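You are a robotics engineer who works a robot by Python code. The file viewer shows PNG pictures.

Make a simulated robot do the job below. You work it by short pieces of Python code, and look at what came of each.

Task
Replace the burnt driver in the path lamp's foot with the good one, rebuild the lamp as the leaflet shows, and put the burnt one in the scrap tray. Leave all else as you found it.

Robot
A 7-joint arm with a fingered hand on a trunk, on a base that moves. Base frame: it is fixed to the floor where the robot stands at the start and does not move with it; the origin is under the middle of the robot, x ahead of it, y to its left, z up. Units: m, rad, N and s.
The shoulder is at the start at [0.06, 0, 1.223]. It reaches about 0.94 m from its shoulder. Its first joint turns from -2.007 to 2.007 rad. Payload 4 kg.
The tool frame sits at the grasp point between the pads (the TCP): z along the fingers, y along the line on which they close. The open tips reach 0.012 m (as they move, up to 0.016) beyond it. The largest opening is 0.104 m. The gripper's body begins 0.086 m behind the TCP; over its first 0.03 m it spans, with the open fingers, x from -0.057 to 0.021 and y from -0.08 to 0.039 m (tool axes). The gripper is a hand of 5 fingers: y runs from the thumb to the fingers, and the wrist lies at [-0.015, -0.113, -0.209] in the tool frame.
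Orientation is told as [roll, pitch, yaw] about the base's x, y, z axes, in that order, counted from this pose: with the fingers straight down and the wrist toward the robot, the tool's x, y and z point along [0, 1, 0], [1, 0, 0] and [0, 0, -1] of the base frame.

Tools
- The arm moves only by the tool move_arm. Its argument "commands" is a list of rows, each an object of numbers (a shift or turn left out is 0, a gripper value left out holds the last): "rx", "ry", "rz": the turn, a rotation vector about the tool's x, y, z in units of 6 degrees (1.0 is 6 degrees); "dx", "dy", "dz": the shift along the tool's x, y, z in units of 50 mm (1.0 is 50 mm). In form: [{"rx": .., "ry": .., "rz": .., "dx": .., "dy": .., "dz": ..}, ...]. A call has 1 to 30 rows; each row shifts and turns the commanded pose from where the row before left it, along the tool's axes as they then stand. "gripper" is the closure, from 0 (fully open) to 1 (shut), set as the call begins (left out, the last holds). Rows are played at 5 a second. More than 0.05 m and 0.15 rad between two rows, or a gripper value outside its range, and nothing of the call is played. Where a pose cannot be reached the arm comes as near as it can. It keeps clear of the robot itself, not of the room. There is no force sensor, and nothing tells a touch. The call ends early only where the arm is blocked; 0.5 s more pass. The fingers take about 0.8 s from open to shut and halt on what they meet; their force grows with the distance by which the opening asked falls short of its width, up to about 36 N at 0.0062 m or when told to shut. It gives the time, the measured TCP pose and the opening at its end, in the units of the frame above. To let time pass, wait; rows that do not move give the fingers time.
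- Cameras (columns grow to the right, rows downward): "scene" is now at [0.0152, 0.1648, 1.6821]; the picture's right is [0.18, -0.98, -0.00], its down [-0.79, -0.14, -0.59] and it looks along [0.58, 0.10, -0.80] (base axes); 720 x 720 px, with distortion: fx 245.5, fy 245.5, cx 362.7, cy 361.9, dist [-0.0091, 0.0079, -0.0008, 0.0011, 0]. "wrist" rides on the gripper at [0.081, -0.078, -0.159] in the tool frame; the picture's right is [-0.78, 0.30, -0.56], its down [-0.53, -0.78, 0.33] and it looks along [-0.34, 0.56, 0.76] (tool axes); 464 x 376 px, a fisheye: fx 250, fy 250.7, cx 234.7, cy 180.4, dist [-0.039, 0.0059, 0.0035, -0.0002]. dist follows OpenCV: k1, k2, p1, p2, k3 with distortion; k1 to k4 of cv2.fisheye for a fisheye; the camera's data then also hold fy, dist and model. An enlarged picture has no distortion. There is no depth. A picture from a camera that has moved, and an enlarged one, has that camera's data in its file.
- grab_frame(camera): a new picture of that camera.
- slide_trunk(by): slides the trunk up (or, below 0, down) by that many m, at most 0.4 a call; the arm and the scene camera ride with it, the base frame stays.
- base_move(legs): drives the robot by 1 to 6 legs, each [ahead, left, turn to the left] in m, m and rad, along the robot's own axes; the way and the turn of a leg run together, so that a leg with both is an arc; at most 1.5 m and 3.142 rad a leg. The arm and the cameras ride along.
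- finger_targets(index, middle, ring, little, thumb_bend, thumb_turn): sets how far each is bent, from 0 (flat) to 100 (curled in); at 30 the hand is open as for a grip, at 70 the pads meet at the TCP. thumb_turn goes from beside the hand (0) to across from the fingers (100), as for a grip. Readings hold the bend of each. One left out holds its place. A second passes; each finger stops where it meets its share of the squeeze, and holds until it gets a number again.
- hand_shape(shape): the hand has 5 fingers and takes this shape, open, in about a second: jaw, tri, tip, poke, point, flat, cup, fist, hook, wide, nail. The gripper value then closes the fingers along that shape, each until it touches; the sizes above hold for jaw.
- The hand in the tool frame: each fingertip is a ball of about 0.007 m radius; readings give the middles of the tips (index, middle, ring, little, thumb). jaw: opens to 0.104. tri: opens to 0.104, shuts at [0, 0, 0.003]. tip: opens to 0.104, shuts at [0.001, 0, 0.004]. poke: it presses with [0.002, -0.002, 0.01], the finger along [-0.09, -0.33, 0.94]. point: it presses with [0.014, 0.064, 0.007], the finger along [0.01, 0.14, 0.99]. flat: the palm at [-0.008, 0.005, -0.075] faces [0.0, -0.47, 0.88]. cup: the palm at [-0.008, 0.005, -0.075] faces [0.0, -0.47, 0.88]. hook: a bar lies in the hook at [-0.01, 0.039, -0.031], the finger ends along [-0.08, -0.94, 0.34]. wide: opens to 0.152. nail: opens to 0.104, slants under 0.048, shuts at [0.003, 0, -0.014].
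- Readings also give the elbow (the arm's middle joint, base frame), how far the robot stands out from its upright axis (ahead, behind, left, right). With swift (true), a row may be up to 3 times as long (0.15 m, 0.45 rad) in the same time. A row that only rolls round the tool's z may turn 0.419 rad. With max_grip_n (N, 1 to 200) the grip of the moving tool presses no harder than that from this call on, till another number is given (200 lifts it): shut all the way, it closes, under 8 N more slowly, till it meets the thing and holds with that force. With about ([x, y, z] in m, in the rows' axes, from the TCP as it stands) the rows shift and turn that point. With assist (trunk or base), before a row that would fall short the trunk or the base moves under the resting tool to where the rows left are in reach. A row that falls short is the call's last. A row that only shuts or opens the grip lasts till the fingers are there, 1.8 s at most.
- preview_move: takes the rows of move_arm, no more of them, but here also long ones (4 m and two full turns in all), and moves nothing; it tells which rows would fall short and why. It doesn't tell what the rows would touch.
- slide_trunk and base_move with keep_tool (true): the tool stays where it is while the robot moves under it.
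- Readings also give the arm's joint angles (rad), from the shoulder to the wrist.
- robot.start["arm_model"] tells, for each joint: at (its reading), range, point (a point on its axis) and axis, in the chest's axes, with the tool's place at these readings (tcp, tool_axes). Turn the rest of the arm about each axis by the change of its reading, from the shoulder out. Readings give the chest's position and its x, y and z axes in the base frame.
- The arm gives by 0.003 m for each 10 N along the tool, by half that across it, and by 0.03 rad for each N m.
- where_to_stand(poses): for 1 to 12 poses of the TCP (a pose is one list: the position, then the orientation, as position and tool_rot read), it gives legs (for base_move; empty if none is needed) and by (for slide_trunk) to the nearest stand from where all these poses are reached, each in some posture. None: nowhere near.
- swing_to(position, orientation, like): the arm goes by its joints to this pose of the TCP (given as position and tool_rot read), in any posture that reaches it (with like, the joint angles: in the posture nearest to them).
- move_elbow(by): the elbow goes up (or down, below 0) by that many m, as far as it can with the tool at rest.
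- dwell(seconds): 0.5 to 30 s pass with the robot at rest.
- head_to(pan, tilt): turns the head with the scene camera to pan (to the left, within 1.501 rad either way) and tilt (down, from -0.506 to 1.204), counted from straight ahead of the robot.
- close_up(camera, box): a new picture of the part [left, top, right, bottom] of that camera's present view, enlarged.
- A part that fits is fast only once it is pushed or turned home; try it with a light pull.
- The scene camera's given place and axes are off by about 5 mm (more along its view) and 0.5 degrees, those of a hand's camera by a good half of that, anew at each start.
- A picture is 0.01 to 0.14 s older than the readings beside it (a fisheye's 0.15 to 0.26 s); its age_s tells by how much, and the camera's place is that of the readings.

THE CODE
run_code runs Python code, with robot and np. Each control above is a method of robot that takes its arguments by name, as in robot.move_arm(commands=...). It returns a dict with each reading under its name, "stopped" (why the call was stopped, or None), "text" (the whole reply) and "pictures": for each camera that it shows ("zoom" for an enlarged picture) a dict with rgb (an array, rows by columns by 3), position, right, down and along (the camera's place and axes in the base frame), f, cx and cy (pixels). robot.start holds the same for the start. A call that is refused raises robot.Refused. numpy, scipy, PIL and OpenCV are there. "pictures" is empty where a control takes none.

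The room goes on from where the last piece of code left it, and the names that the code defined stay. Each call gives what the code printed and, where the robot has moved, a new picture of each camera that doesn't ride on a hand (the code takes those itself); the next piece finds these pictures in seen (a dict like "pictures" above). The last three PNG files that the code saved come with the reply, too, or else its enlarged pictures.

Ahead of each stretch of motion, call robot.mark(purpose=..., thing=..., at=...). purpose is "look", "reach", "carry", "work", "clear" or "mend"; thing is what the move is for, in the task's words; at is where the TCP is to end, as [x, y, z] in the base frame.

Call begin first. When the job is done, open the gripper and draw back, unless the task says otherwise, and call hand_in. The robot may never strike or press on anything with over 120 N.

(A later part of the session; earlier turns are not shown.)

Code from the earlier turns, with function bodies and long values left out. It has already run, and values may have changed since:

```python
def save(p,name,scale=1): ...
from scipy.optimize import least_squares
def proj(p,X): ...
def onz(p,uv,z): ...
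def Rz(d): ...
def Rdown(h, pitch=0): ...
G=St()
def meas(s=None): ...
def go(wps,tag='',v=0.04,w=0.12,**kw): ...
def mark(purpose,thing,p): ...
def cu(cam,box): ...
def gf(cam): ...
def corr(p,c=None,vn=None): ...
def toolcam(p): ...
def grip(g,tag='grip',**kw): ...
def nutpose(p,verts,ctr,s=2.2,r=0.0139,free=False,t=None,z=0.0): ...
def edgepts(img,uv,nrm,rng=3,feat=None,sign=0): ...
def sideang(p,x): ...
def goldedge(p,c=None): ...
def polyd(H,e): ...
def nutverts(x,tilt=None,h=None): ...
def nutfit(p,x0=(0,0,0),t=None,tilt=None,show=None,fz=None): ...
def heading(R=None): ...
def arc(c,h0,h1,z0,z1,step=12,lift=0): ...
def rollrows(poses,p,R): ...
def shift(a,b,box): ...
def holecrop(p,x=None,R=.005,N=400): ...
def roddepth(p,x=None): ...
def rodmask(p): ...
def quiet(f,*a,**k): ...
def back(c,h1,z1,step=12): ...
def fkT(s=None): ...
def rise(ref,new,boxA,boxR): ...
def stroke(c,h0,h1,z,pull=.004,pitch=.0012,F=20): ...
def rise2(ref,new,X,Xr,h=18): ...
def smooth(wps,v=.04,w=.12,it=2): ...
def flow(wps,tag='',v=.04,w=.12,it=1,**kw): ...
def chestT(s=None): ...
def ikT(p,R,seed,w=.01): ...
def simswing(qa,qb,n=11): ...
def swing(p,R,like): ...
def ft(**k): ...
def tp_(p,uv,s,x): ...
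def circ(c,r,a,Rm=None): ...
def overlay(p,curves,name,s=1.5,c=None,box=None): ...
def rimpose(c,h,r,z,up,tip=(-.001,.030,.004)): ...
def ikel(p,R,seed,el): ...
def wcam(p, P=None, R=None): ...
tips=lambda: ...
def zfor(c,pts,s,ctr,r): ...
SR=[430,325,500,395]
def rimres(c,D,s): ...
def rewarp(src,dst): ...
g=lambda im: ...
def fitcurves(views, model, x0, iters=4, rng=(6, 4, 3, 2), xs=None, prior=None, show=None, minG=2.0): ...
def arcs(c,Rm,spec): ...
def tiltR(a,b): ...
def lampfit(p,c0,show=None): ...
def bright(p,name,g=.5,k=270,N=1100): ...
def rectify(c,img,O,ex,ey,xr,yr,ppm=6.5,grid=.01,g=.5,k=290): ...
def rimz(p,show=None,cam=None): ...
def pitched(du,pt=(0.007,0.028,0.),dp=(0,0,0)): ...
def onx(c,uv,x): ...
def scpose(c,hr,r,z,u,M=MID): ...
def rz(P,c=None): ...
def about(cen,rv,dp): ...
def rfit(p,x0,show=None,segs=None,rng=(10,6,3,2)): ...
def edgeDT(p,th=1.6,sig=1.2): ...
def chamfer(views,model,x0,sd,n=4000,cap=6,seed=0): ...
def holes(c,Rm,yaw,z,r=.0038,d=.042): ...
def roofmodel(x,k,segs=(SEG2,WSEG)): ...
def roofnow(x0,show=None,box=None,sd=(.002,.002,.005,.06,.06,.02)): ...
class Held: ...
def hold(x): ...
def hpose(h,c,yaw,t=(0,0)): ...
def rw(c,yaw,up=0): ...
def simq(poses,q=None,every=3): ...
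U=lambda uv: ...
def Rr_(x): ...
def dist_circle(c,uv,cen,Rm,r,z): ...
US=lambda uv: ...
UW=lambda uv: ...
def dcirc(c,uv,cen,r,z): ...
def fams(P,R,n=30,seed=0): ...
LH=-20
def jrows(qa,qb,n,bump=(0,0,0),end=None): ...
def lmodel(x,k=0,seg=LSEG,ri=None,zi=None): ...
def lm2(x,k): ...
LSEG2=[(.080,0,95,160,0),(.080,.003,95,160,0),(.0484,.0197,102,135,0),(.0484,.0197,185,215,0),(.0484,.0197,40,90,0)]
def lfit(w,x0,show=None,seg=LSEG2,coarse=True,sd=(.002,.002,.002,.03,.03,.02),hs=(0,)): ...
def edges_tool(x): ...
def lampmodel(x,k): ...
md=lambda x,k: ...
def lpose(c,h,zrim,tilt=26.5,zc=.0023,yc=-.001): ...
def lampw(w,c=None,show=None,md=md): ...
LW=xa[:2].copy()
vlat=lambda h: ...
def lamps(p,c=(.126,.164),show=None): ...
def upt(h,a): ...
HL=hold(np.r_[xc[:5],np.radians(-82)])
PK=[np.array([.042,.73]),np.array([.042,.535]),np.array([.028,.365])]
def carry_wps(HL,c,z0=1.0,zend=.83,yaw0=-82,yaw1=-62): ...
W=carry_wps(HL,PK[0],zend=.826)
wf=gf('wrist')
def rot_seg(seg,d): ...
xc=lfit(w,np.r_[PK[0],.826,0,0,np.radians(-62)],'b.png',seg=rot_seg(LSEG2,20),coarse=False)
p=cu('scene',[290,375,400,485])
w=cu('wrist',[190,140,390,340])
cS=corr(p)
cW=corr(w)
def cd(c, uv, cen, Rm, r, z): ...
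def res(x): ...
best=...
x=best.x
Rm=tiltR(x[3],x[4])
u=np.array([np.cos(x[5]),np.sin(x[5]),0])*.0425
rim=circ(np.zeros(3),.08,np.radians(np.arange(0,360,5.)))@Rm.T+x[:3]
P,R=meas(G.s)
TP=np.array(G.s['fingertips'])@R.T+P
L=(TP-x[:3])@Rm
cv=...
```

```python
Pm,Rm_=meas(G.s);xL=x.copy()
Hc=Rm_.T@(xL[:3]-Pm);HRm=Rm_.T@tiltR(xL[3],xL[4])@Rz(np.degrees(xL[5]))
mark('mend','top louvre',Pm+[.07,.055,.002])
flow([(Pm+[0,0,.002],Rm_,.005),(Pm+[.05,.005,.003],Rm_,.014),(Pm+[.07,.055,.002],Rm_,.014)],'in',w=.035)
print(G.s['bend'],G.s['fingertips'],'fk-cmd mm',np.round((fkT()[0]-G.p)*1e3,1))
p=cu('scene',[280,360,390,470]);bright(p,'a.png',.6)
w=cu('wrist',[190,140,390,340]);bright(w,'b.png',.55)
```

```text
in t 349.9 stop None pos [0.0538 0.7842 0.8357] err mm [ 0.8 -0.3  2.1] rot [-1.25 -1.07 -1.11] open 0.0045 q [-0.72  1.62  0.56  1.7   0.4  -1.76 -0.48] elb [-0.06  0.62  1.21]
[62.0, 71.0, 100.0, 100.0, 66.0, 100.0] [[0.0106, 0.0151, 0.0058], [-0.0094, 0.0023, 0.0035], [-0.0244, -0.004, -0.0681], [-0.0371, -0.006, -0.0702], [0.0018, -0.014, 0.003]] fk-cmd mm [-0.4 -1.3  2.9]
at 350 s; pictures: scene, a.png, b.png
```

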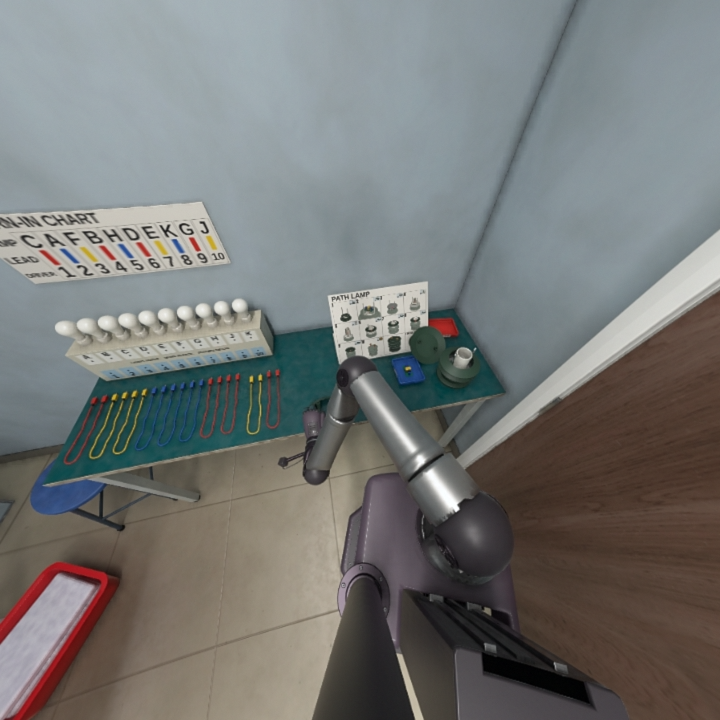

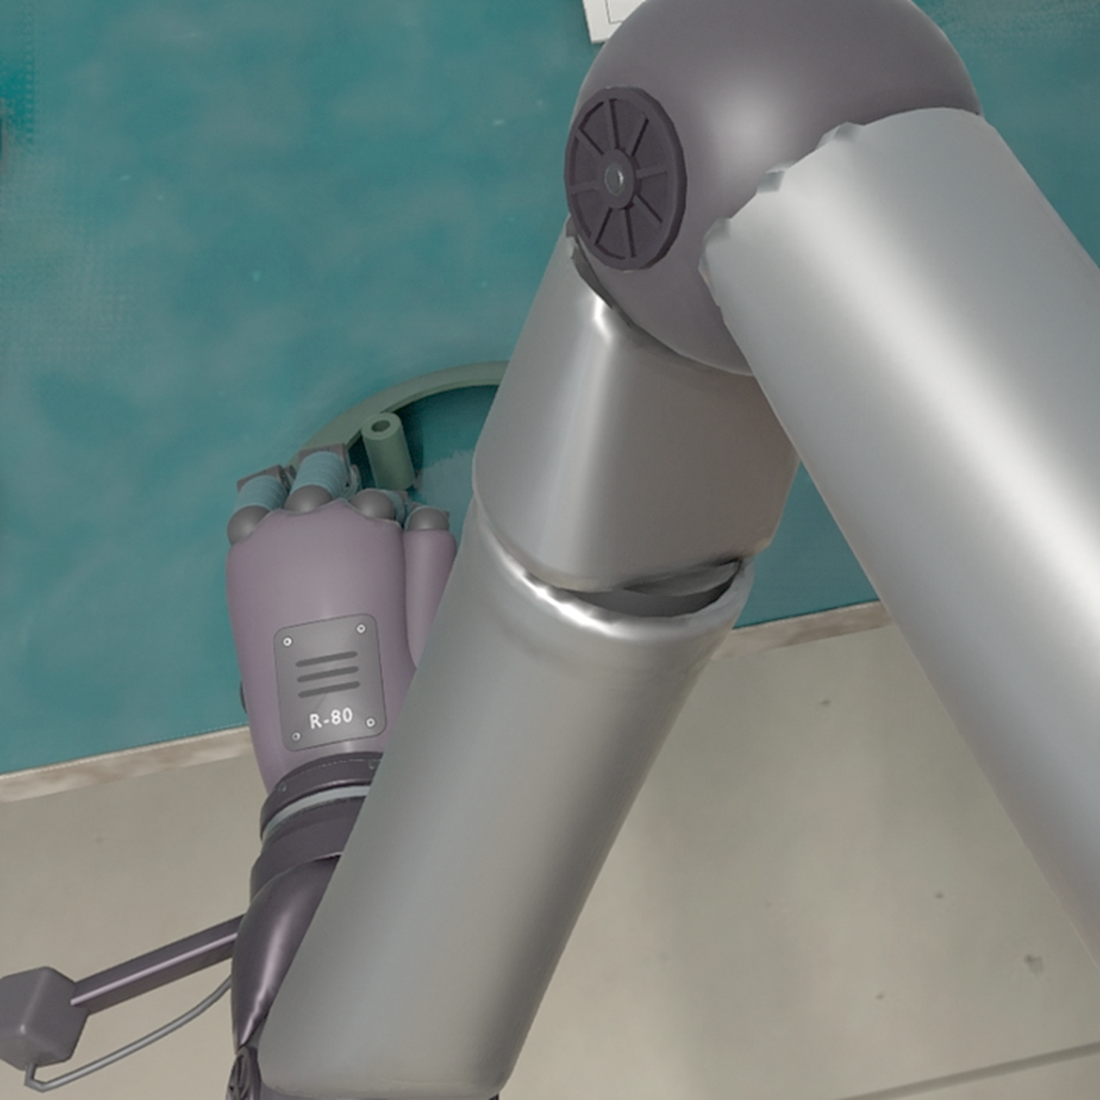

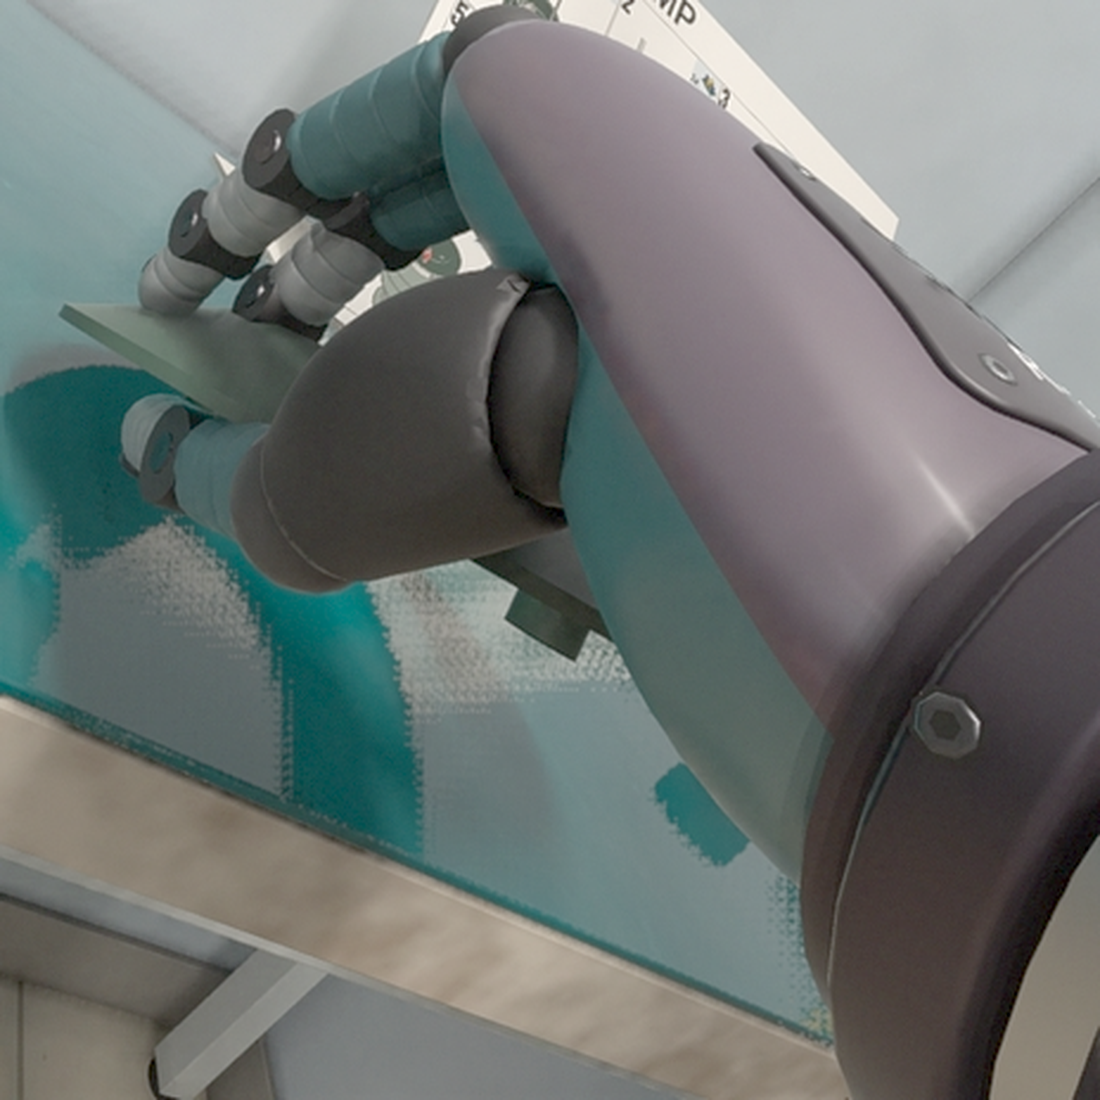

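```python
mark('clear','top louvre',G.p+[-.03,.05,.03])
go([(G.p+[0,0,.003],None)],'open',v=.0015,gripper=.58)
print(G.s['bend'],G.s['fingertips'],'fk-cmd mm',np.round((fkT()[0]-G.p)*1e3,1));print(np.round(tips(),4))
p=cu('scene',[280,360,390,470]);bright(p,'a.png',.6)
w=cu('wrist',[190,140,390,340]);bright(w,'b.png',.55)
```

```text
open t 354.5 stop None pos [0.0526 0.7842 0.8349] err mm [-0.3 -0.3 -1.7] rot [-0.04  0.12  0.02] open 0.0437 q [-0.71  1.6   0.56  1.72  0.39 -1.74 -0.46] elb [-0.06  0.62  1.21]
[53.0, 53.0, 95.0, 96.0, 53.0, 100.0] [[0.0092, 0.0292, 0.0039], [-0.0092, 0.0292, 0.0037], [-0.0253, -0.0067, -0.056], [-0.0357, -0.0078, -0.0615], [0.0007, -0.0296, 0.0043]] fk-cmd mm [-1.  -1.7  0.7]
[[0.0776 0.7933 0.8529]
 [0.0772 0.7749 0.8531]
 [0.0105 0.7601 0.8743]
 [0.0058 0.7498 0.8778]
 [0.0336 0.7855 0.8138]]
at 355 s; pictures: scene, a.png, b.png
```

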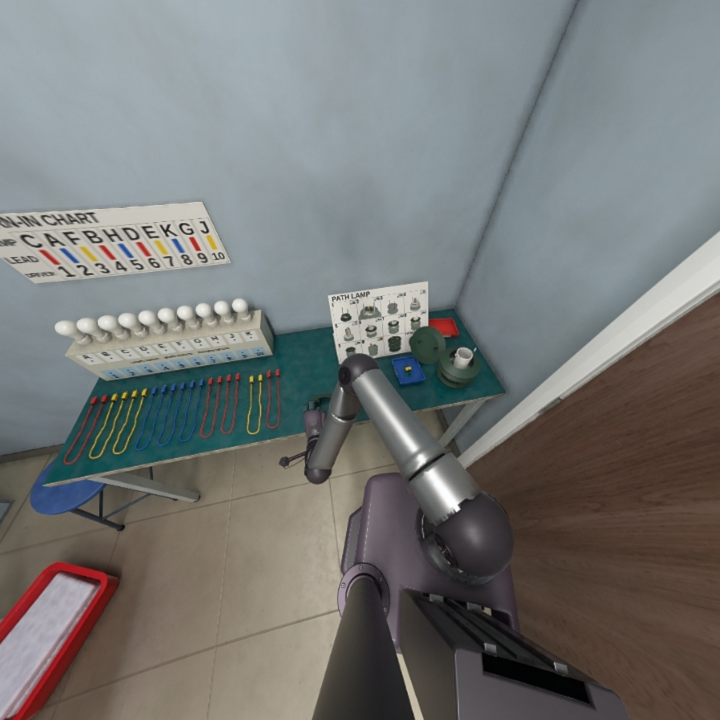

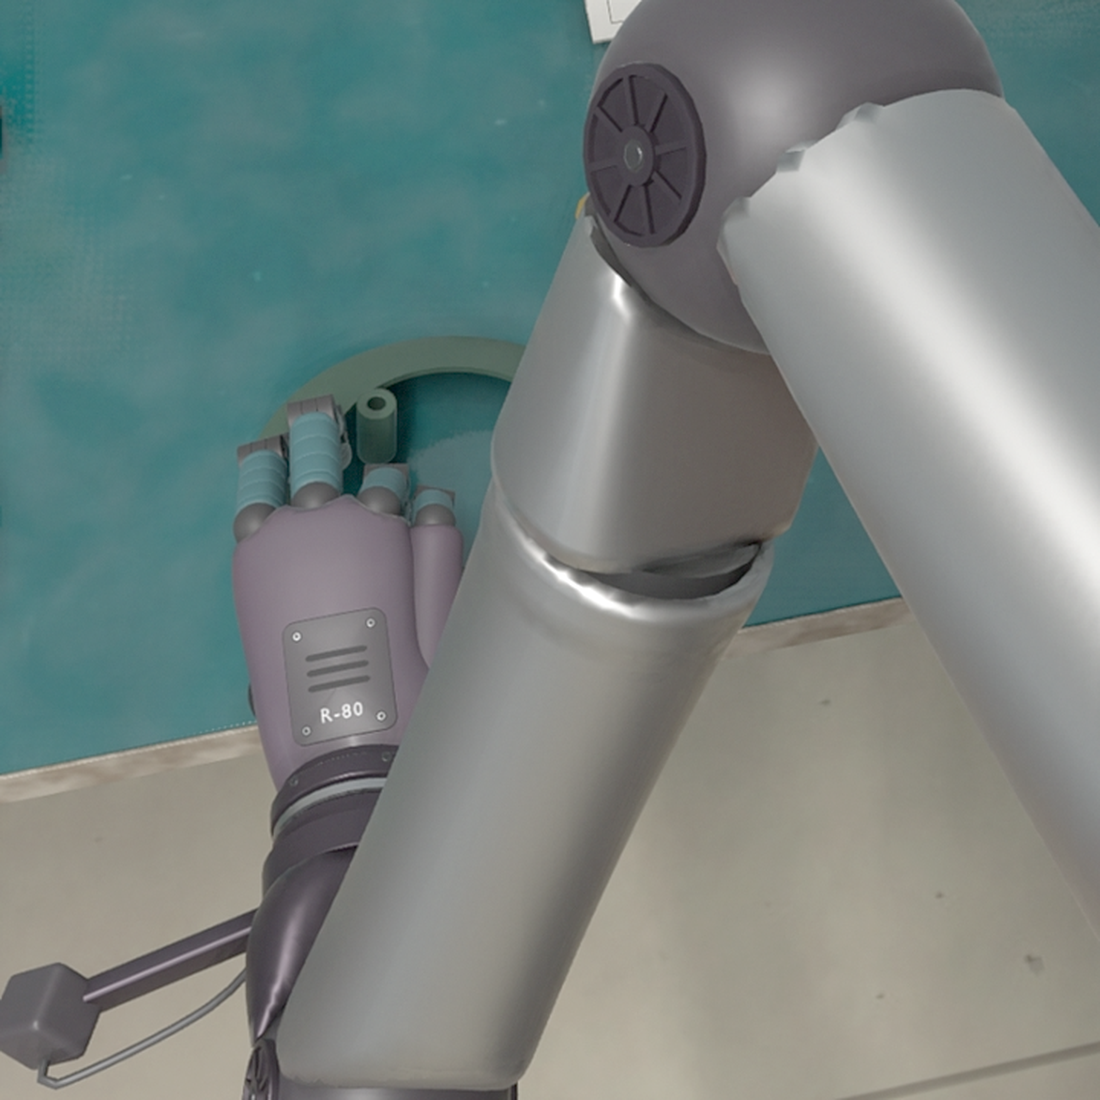

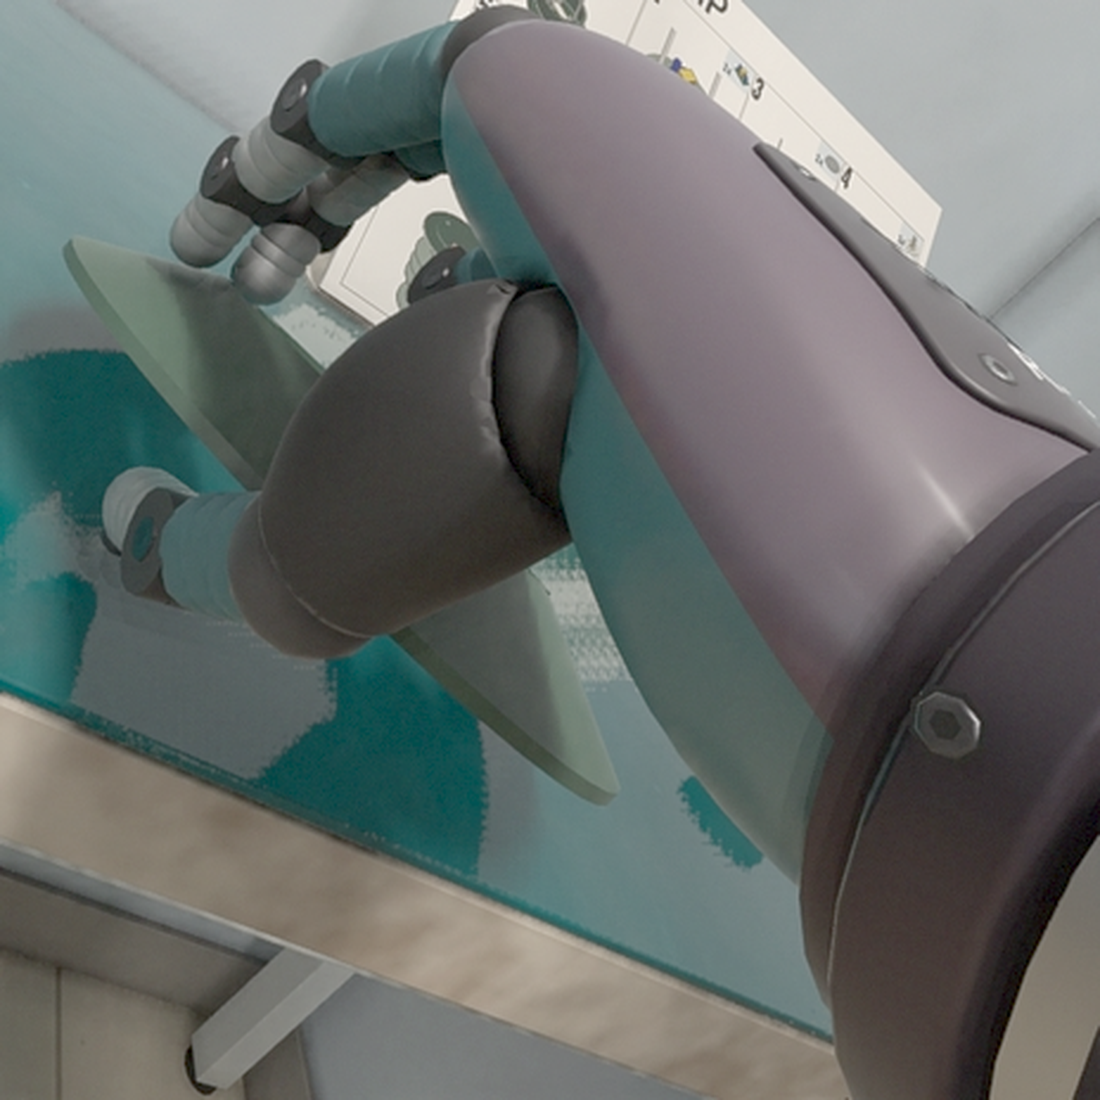

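```python
p0=G.p.copy();Rr_0=Rdown(0,27)
flow([(p0+[-.012,.034,0],None,.007),(p0+[-.018,.042,.02],None,.012),(p0+[-.02,.0,.10],Rr_0,.025)],'clear',w=.06)
p=cu('scene',[280,360,390,470]);bright(p,'a.png',.6)
w=gf('wrist');save(w,'b.png',2)
```

```text
clear t 357.7 stop None pos [0.0327 0.7839 0.937 ] err mm [-0.2 -0.6  0.4] rot [-0.26 -0.04  0.03] open 0.0425 q [-0.52  1.28  0.82  2.01  0.61 -1.54 -0.67] elb [-0.06  0.55  1.32]
at 358 s; pictures: scene, a.png, b.png
```

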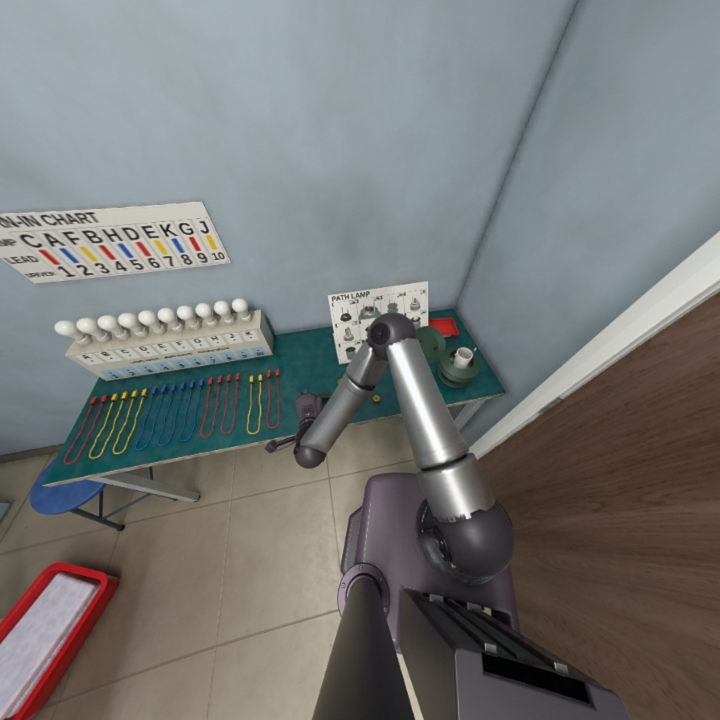

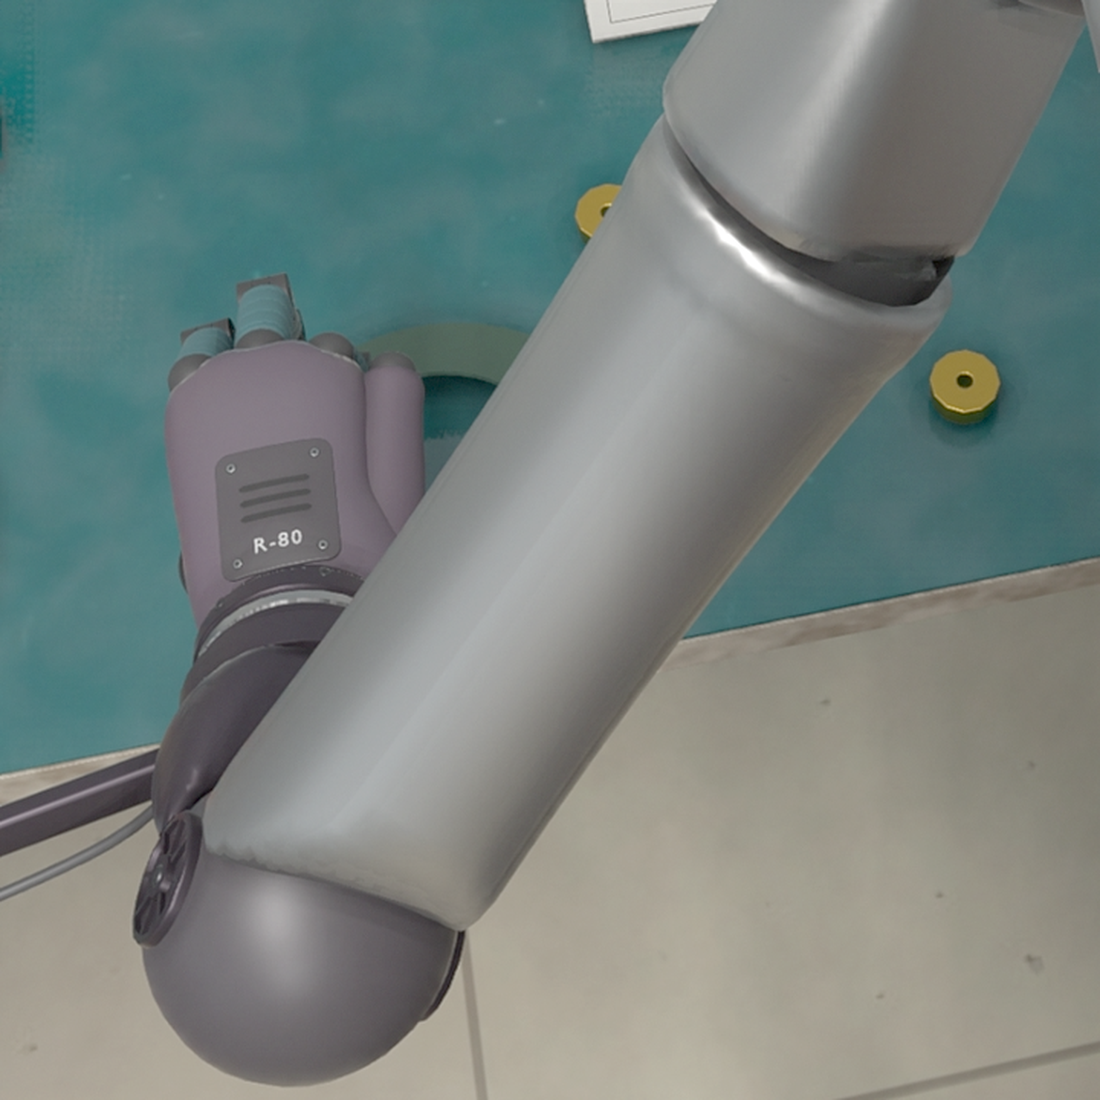

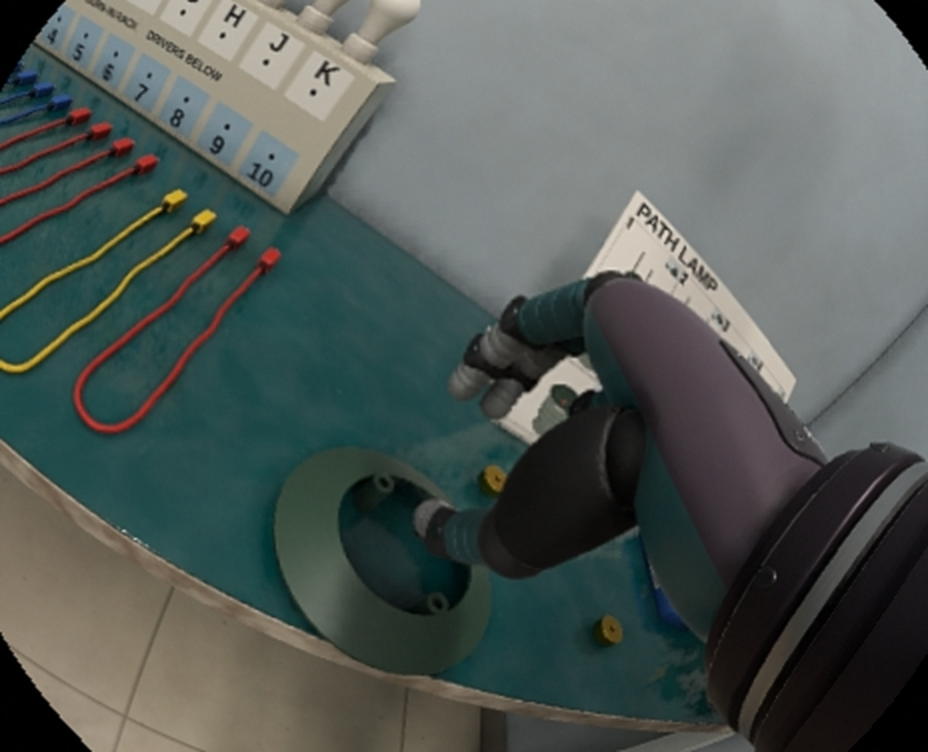

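```python
pl2=cu('scene',SR);lamps(pl2,(.1314,.1662),'a.png')
Z2=.9163-.0283
Pp,Rp=lpose(LW,LH,.975,20,-.014,.008)
mark('reach','second louvre',lpose(LW,LH,Z2,20,-.014,.008)[0])
s=robot.hand_shape(shape='tip');G.s=s;print(s['bend'],s['fingertips'])
flow([(np.array([.04,.45,.99]),Rdown(-10,23)),(Pp+[0,.03,.005],Rp),(Pp,Rp,.02)],'over',v=.042,gripper=.58)
print(G.s['bend'],G.s['fingertips'])
w=cu('wrist',[120,90,320,290])
xa=lfit(w,np.r_[LW,Z2,0,0,np.radians(-83)],'b.png',seg=[(.080,0,95,200,0),(.080,.003,95,200,0),(.0484,.0197,102,160,0),(.0484,.0197,30,90,0)],sd=(.002,.002,.002,.01,.01,.02))
```

```text
fit n 191 med 0.13
  lamp(scene) [0.1314 0.1661 0.797 ] [ 0.13 -0.13]
[31.0, 90.0, 95.0, 96.0, 33.0, 97.0] [[0.0021, 0.0571, 0.0026], [-0.0084, -0.0032, -0.0419], [-0.0253, -0.0067, -0.056], [-0.0357, -0.0078, -0.0615], [-0.0007, -0.0585, 0.0028]]
over t 363.6 stop None pos [0.0613 0.191  0.969 ] err mm [-0.5 -2.3  0. ] rot [ 0.05 -0.01 -0.04] open 0.0441 q [ 0.8   0.93  0.49  1.94 -0.38 -0.52 -0.28] elb [-0.28  0.25  1.43]
[53.0, 93.0, 95.0, 97.0, 53.0, 100.0] [[0.0002, 0.0285, 0.0045], [-0.0091, -0.0041, -0.047], [-0.025, -0.0067, -0.0551], [-0.0373, -0.0076, -0.0618], [0.0004, -0.0305, 0.0034]]
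chamfer [np.float64(0.54), np.float64(0.54), np.float64(0.55), np.float64(0.56), np.float64(0.57), np.float64(0.57)]
fit n 163 med 0.15
  louvre [0.1258 0.1742 0.8907] [ -0.64  -0.29 -83.6 ]
at 364 s; pictures: scene, a.png, b.png
```

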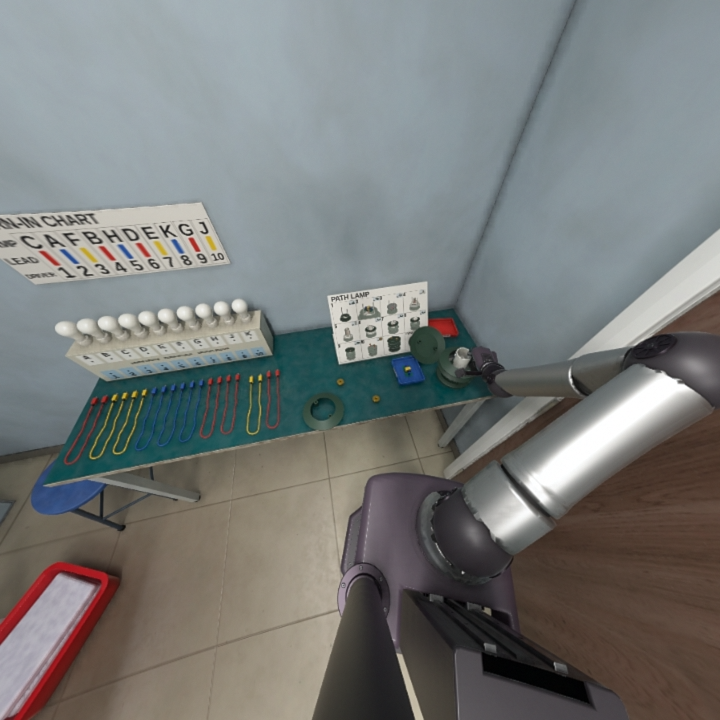

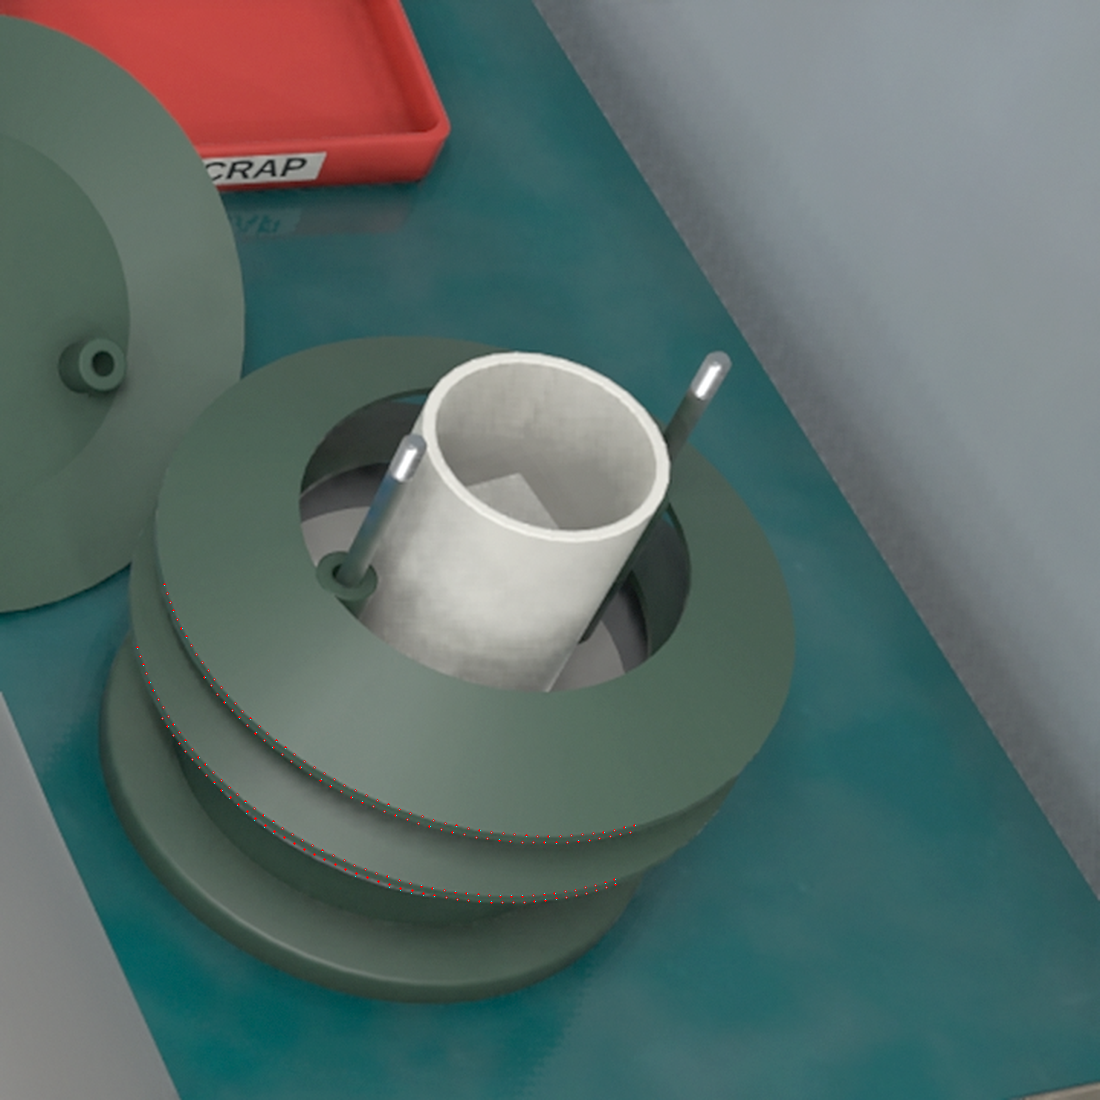

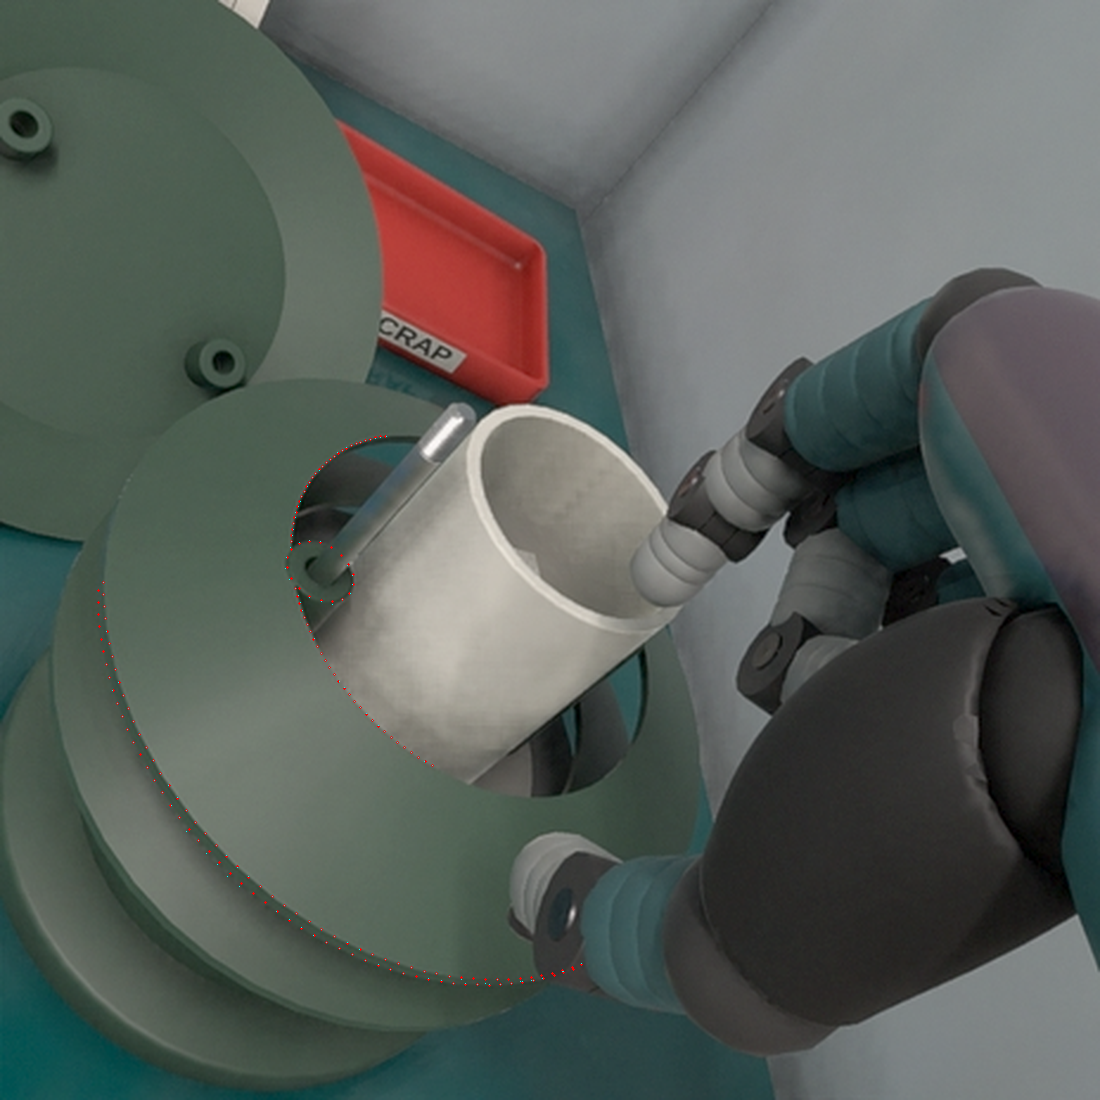

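```python
import inspect
print(G.p,G.R)
print({k:v for k,v in G.s.items() if k not in('pictures','text')})
s1=cu('scene',[330,270,560,500]); bright(s1,'a.png',1.0)
w=gf('wrist'); bright(w,'b.png',1.0)
```

```text
[0.0619 0.1933 0.969 ] [[ 0.342   0.883   0.3214]
 [ 0.9397 -0.3214 -0.117 ]
 [ 0.      0.342  -0.9397]]
{'stopped': None, 'time_s': 363.6, 'position': [0.6805, -0.0655, 0.969], 'tool_rot': [0.001, -0.349, 0.423], 'opening': 0.0441, 'shape': 'tip', 'bend': [53.0, 93.0, 95.0, 97.0, 53.0, 100.0], 'fingertips': [[0.0002, 0.0285, 0.0045], [-0.0091, -0.0041, -0.047], [-0.025, -0.0067, -0.0551], [-0.0373, -0.0076, -0.0618], [0.0004, -0.0305, 0.0034]], 'joint angles': [0.799, 0.929, 0.489, 1.937, -0.38, -0.525, -0.281], 'elbow': [0.3948, -0.2667, 1.433], "joints allow a turn about the tool's z of": [6.283, -0.349], 'trunk travel left (down, up)': [-0.803, 0.187], 'robot x, y, heading': [0.0838, -0.1727, 0.392], 'stands out': [0.635, 0.276, 0.276, 0.276], 'chest position': [0.0854, -0.1764, 1.2226], 'chest axes': [[0.9247, 0.3806, -0.0015], [-0.3806, 0.9247, 0.0002], [0.0014, 0.0003, 1.0]], 'head pan, tilt': [0.176, 0.935]}
at 364 s; pictures: a.png, b.png
```

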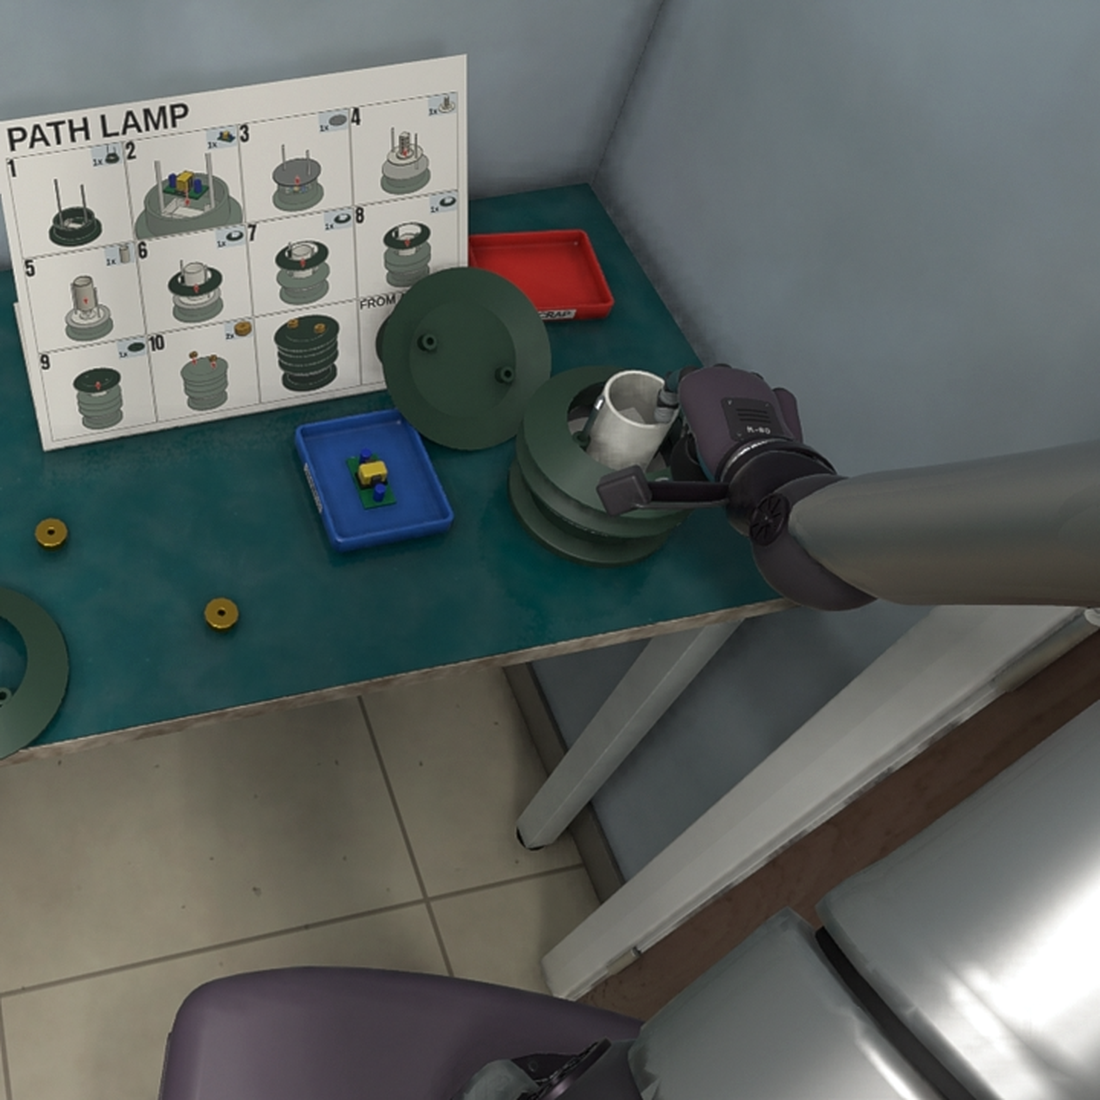

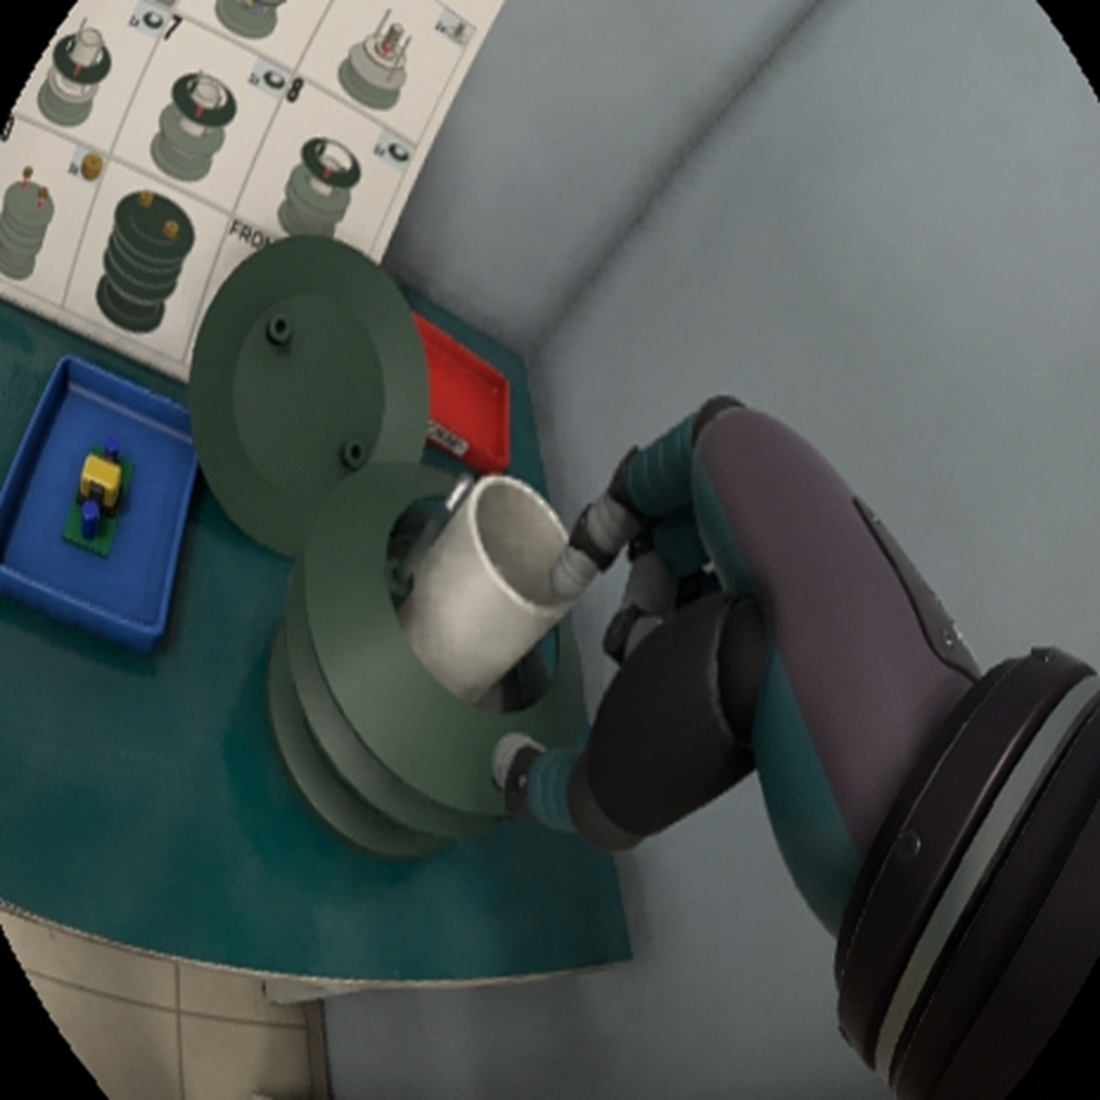

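```python
wz=cu('wrist',[120,90,320,290]); bright(wz,'a.png',0.7)
tc=toolcam(wz); print({k:(np.round(v,4) if k!='rgb' else v.shape) for k,v in tc.items() if k in('position','right','down','along','f','cx','cy','rgb')})
print(UW, US)
print(xa)
for n in ['LH','LW','HL','HLF','PK','LSEG2']:
    print(n,globals().get(n))
print(lpose(xa[:2],-20,xa[2],20,-.014,.008))
print(edges_tool(xa))
```

```text
{'position': array([ 0.0813, -0.0784, -0.1601]), 'right': array([-0.7766,  0.2981, -0.555 ]), 'down': array([-0.5348, -0.7776,  0.3307]), 'along': array([-0.3329,  0.5536,  0.7633]), 'f': np.float64(498.0), 'cx': np.float64(270.6), 'cy': np.float64(206.2), 'rgb': (464, 464, 3)}
<function <lambda> at 0x7fb7742b6c00> <function <lambda> at 0x7fb7742b7e20>
[ 0.1258  0.1742  0.8907 -0.0112 -0.005  -1.4591]
LH -20
LW [0.1247 0.1704]
HL <Held object at 0x7fb77450f8a0>
HLF <Held object at 0x7fb77450f8a0>
PK [array([0.042, 0.73 ]), array([0.042, 0.535]), array([0.028, 0.365])]
LSEG2 [(0.08, 0, 95, 160, 0), (0.08, 0.003, 95, 160, 0), (0.0484, 0.0197, 102, 135, 0), (0.0484, 0.0197, 185, 215, 0), (0.0484, 0.0197, 40, 90, 0)]
(array([0.0629, 0.1971, 0.8846]), array([[ 0.342 ,  0.883 ,  0.3214],
       [ 0.9397, -0.3214, -0.117 ],
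       [ 0.    ,  0.342 , -0.9397]]))
[[ 0.0039 -0.0396  0.0696]
 [ 0.004  -0.0386  0.0668]
 [ 0.0041 -0.0042  0.0644]
 [ 0.0041 -0.0032  0.0616]]
at 364 s; pictures: a.png
```

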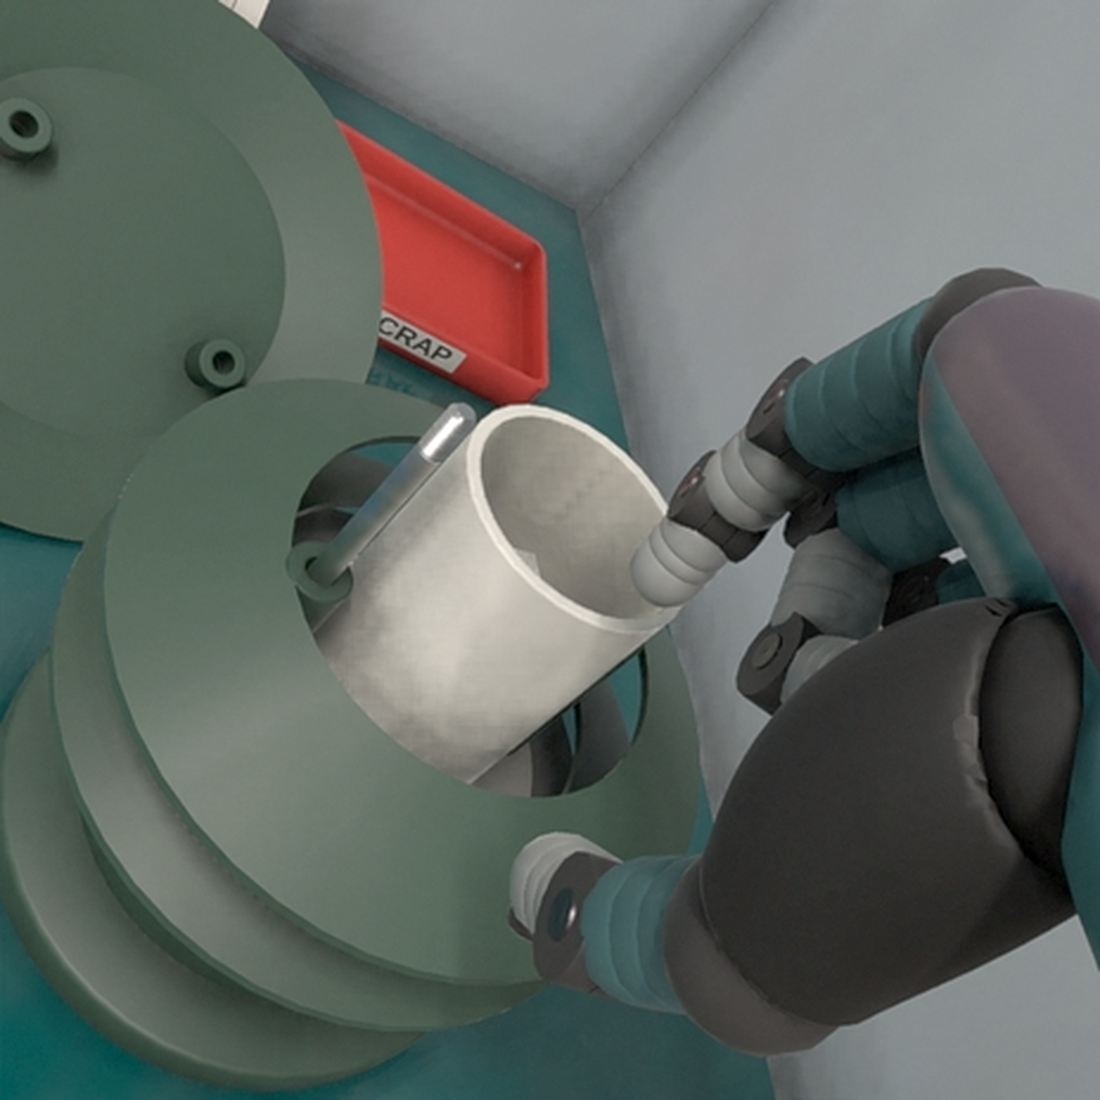

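```python
def tray_(tc,uv):
    u,v=uv
    d=tc['along']+tc['right']*(u-tc['cx'])/tc['f']+tc['down']*(v-tc['cy'])/tc['f']
    return tc['position'],d/np.linalg.norm(d)
def onx(tc,uv,x):
    o,d=tray_(tc,uv); return o+d*(x-o[0])/d[0]
k=464/1100
def px(u,v): return ((u+.5)*k-.5,(v+.5)*k-.5)
pts={'tip':((662,573),0.0),'DIPside':((690,487),0.008),'PIPside':((775,400),0.010),'DIPtop':((712,452),0.005),'PIPtop':((805,360),0.006),'MCPtop':((985,270),0.005),
'thumbtip':((548,870),0.0),'thumbIP':((565,912),0.009)}
for n,(uv,x) in pts.items(): print(n,np.round(onx(tc,px(*uv),x),4))
# tip projections
for t in G.s['fingertips']:
    d=np.array(t)-tc['position']; z=d@tc['along']
    print(t,np.round([(tc['cx']+tc['f']*d@tc['right']/z+.5)/k,(tc['cy']+tc['f']*d@tc['down']/z+.5)/k]))
```

```text
tip [0.     0.0284 0.0046]
DIPside [ 0.008   0.0362 -0.0107]
PIPside [ 0.01    0.043  -0.0332]
DIPtop [ 0.005   0.0473 -0.0083]
PIPtop [ 0.006   0.0559 -0.0316]
MCPtop [ 0.005   0.0521 -0.0702]
thumbtip [ 0.     -0.0271  0.0076]
thumbIP [ 0.009  -0.0393 -0.0199]
[0.0002, 0.0285, 0.0045] [662. 572.]
[-0.0091, -0.0041, -0.047] [864. 700.]
[-0.025, -0.0067, -0.0551] [990. 763.]
[-0.0373, -0.0076, -0.0618] [1093.  804.]
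[0.0004, -0.0305, 0.0034] [552. 888.]
at 364 s; pictures: none, as the robot has not moved
```

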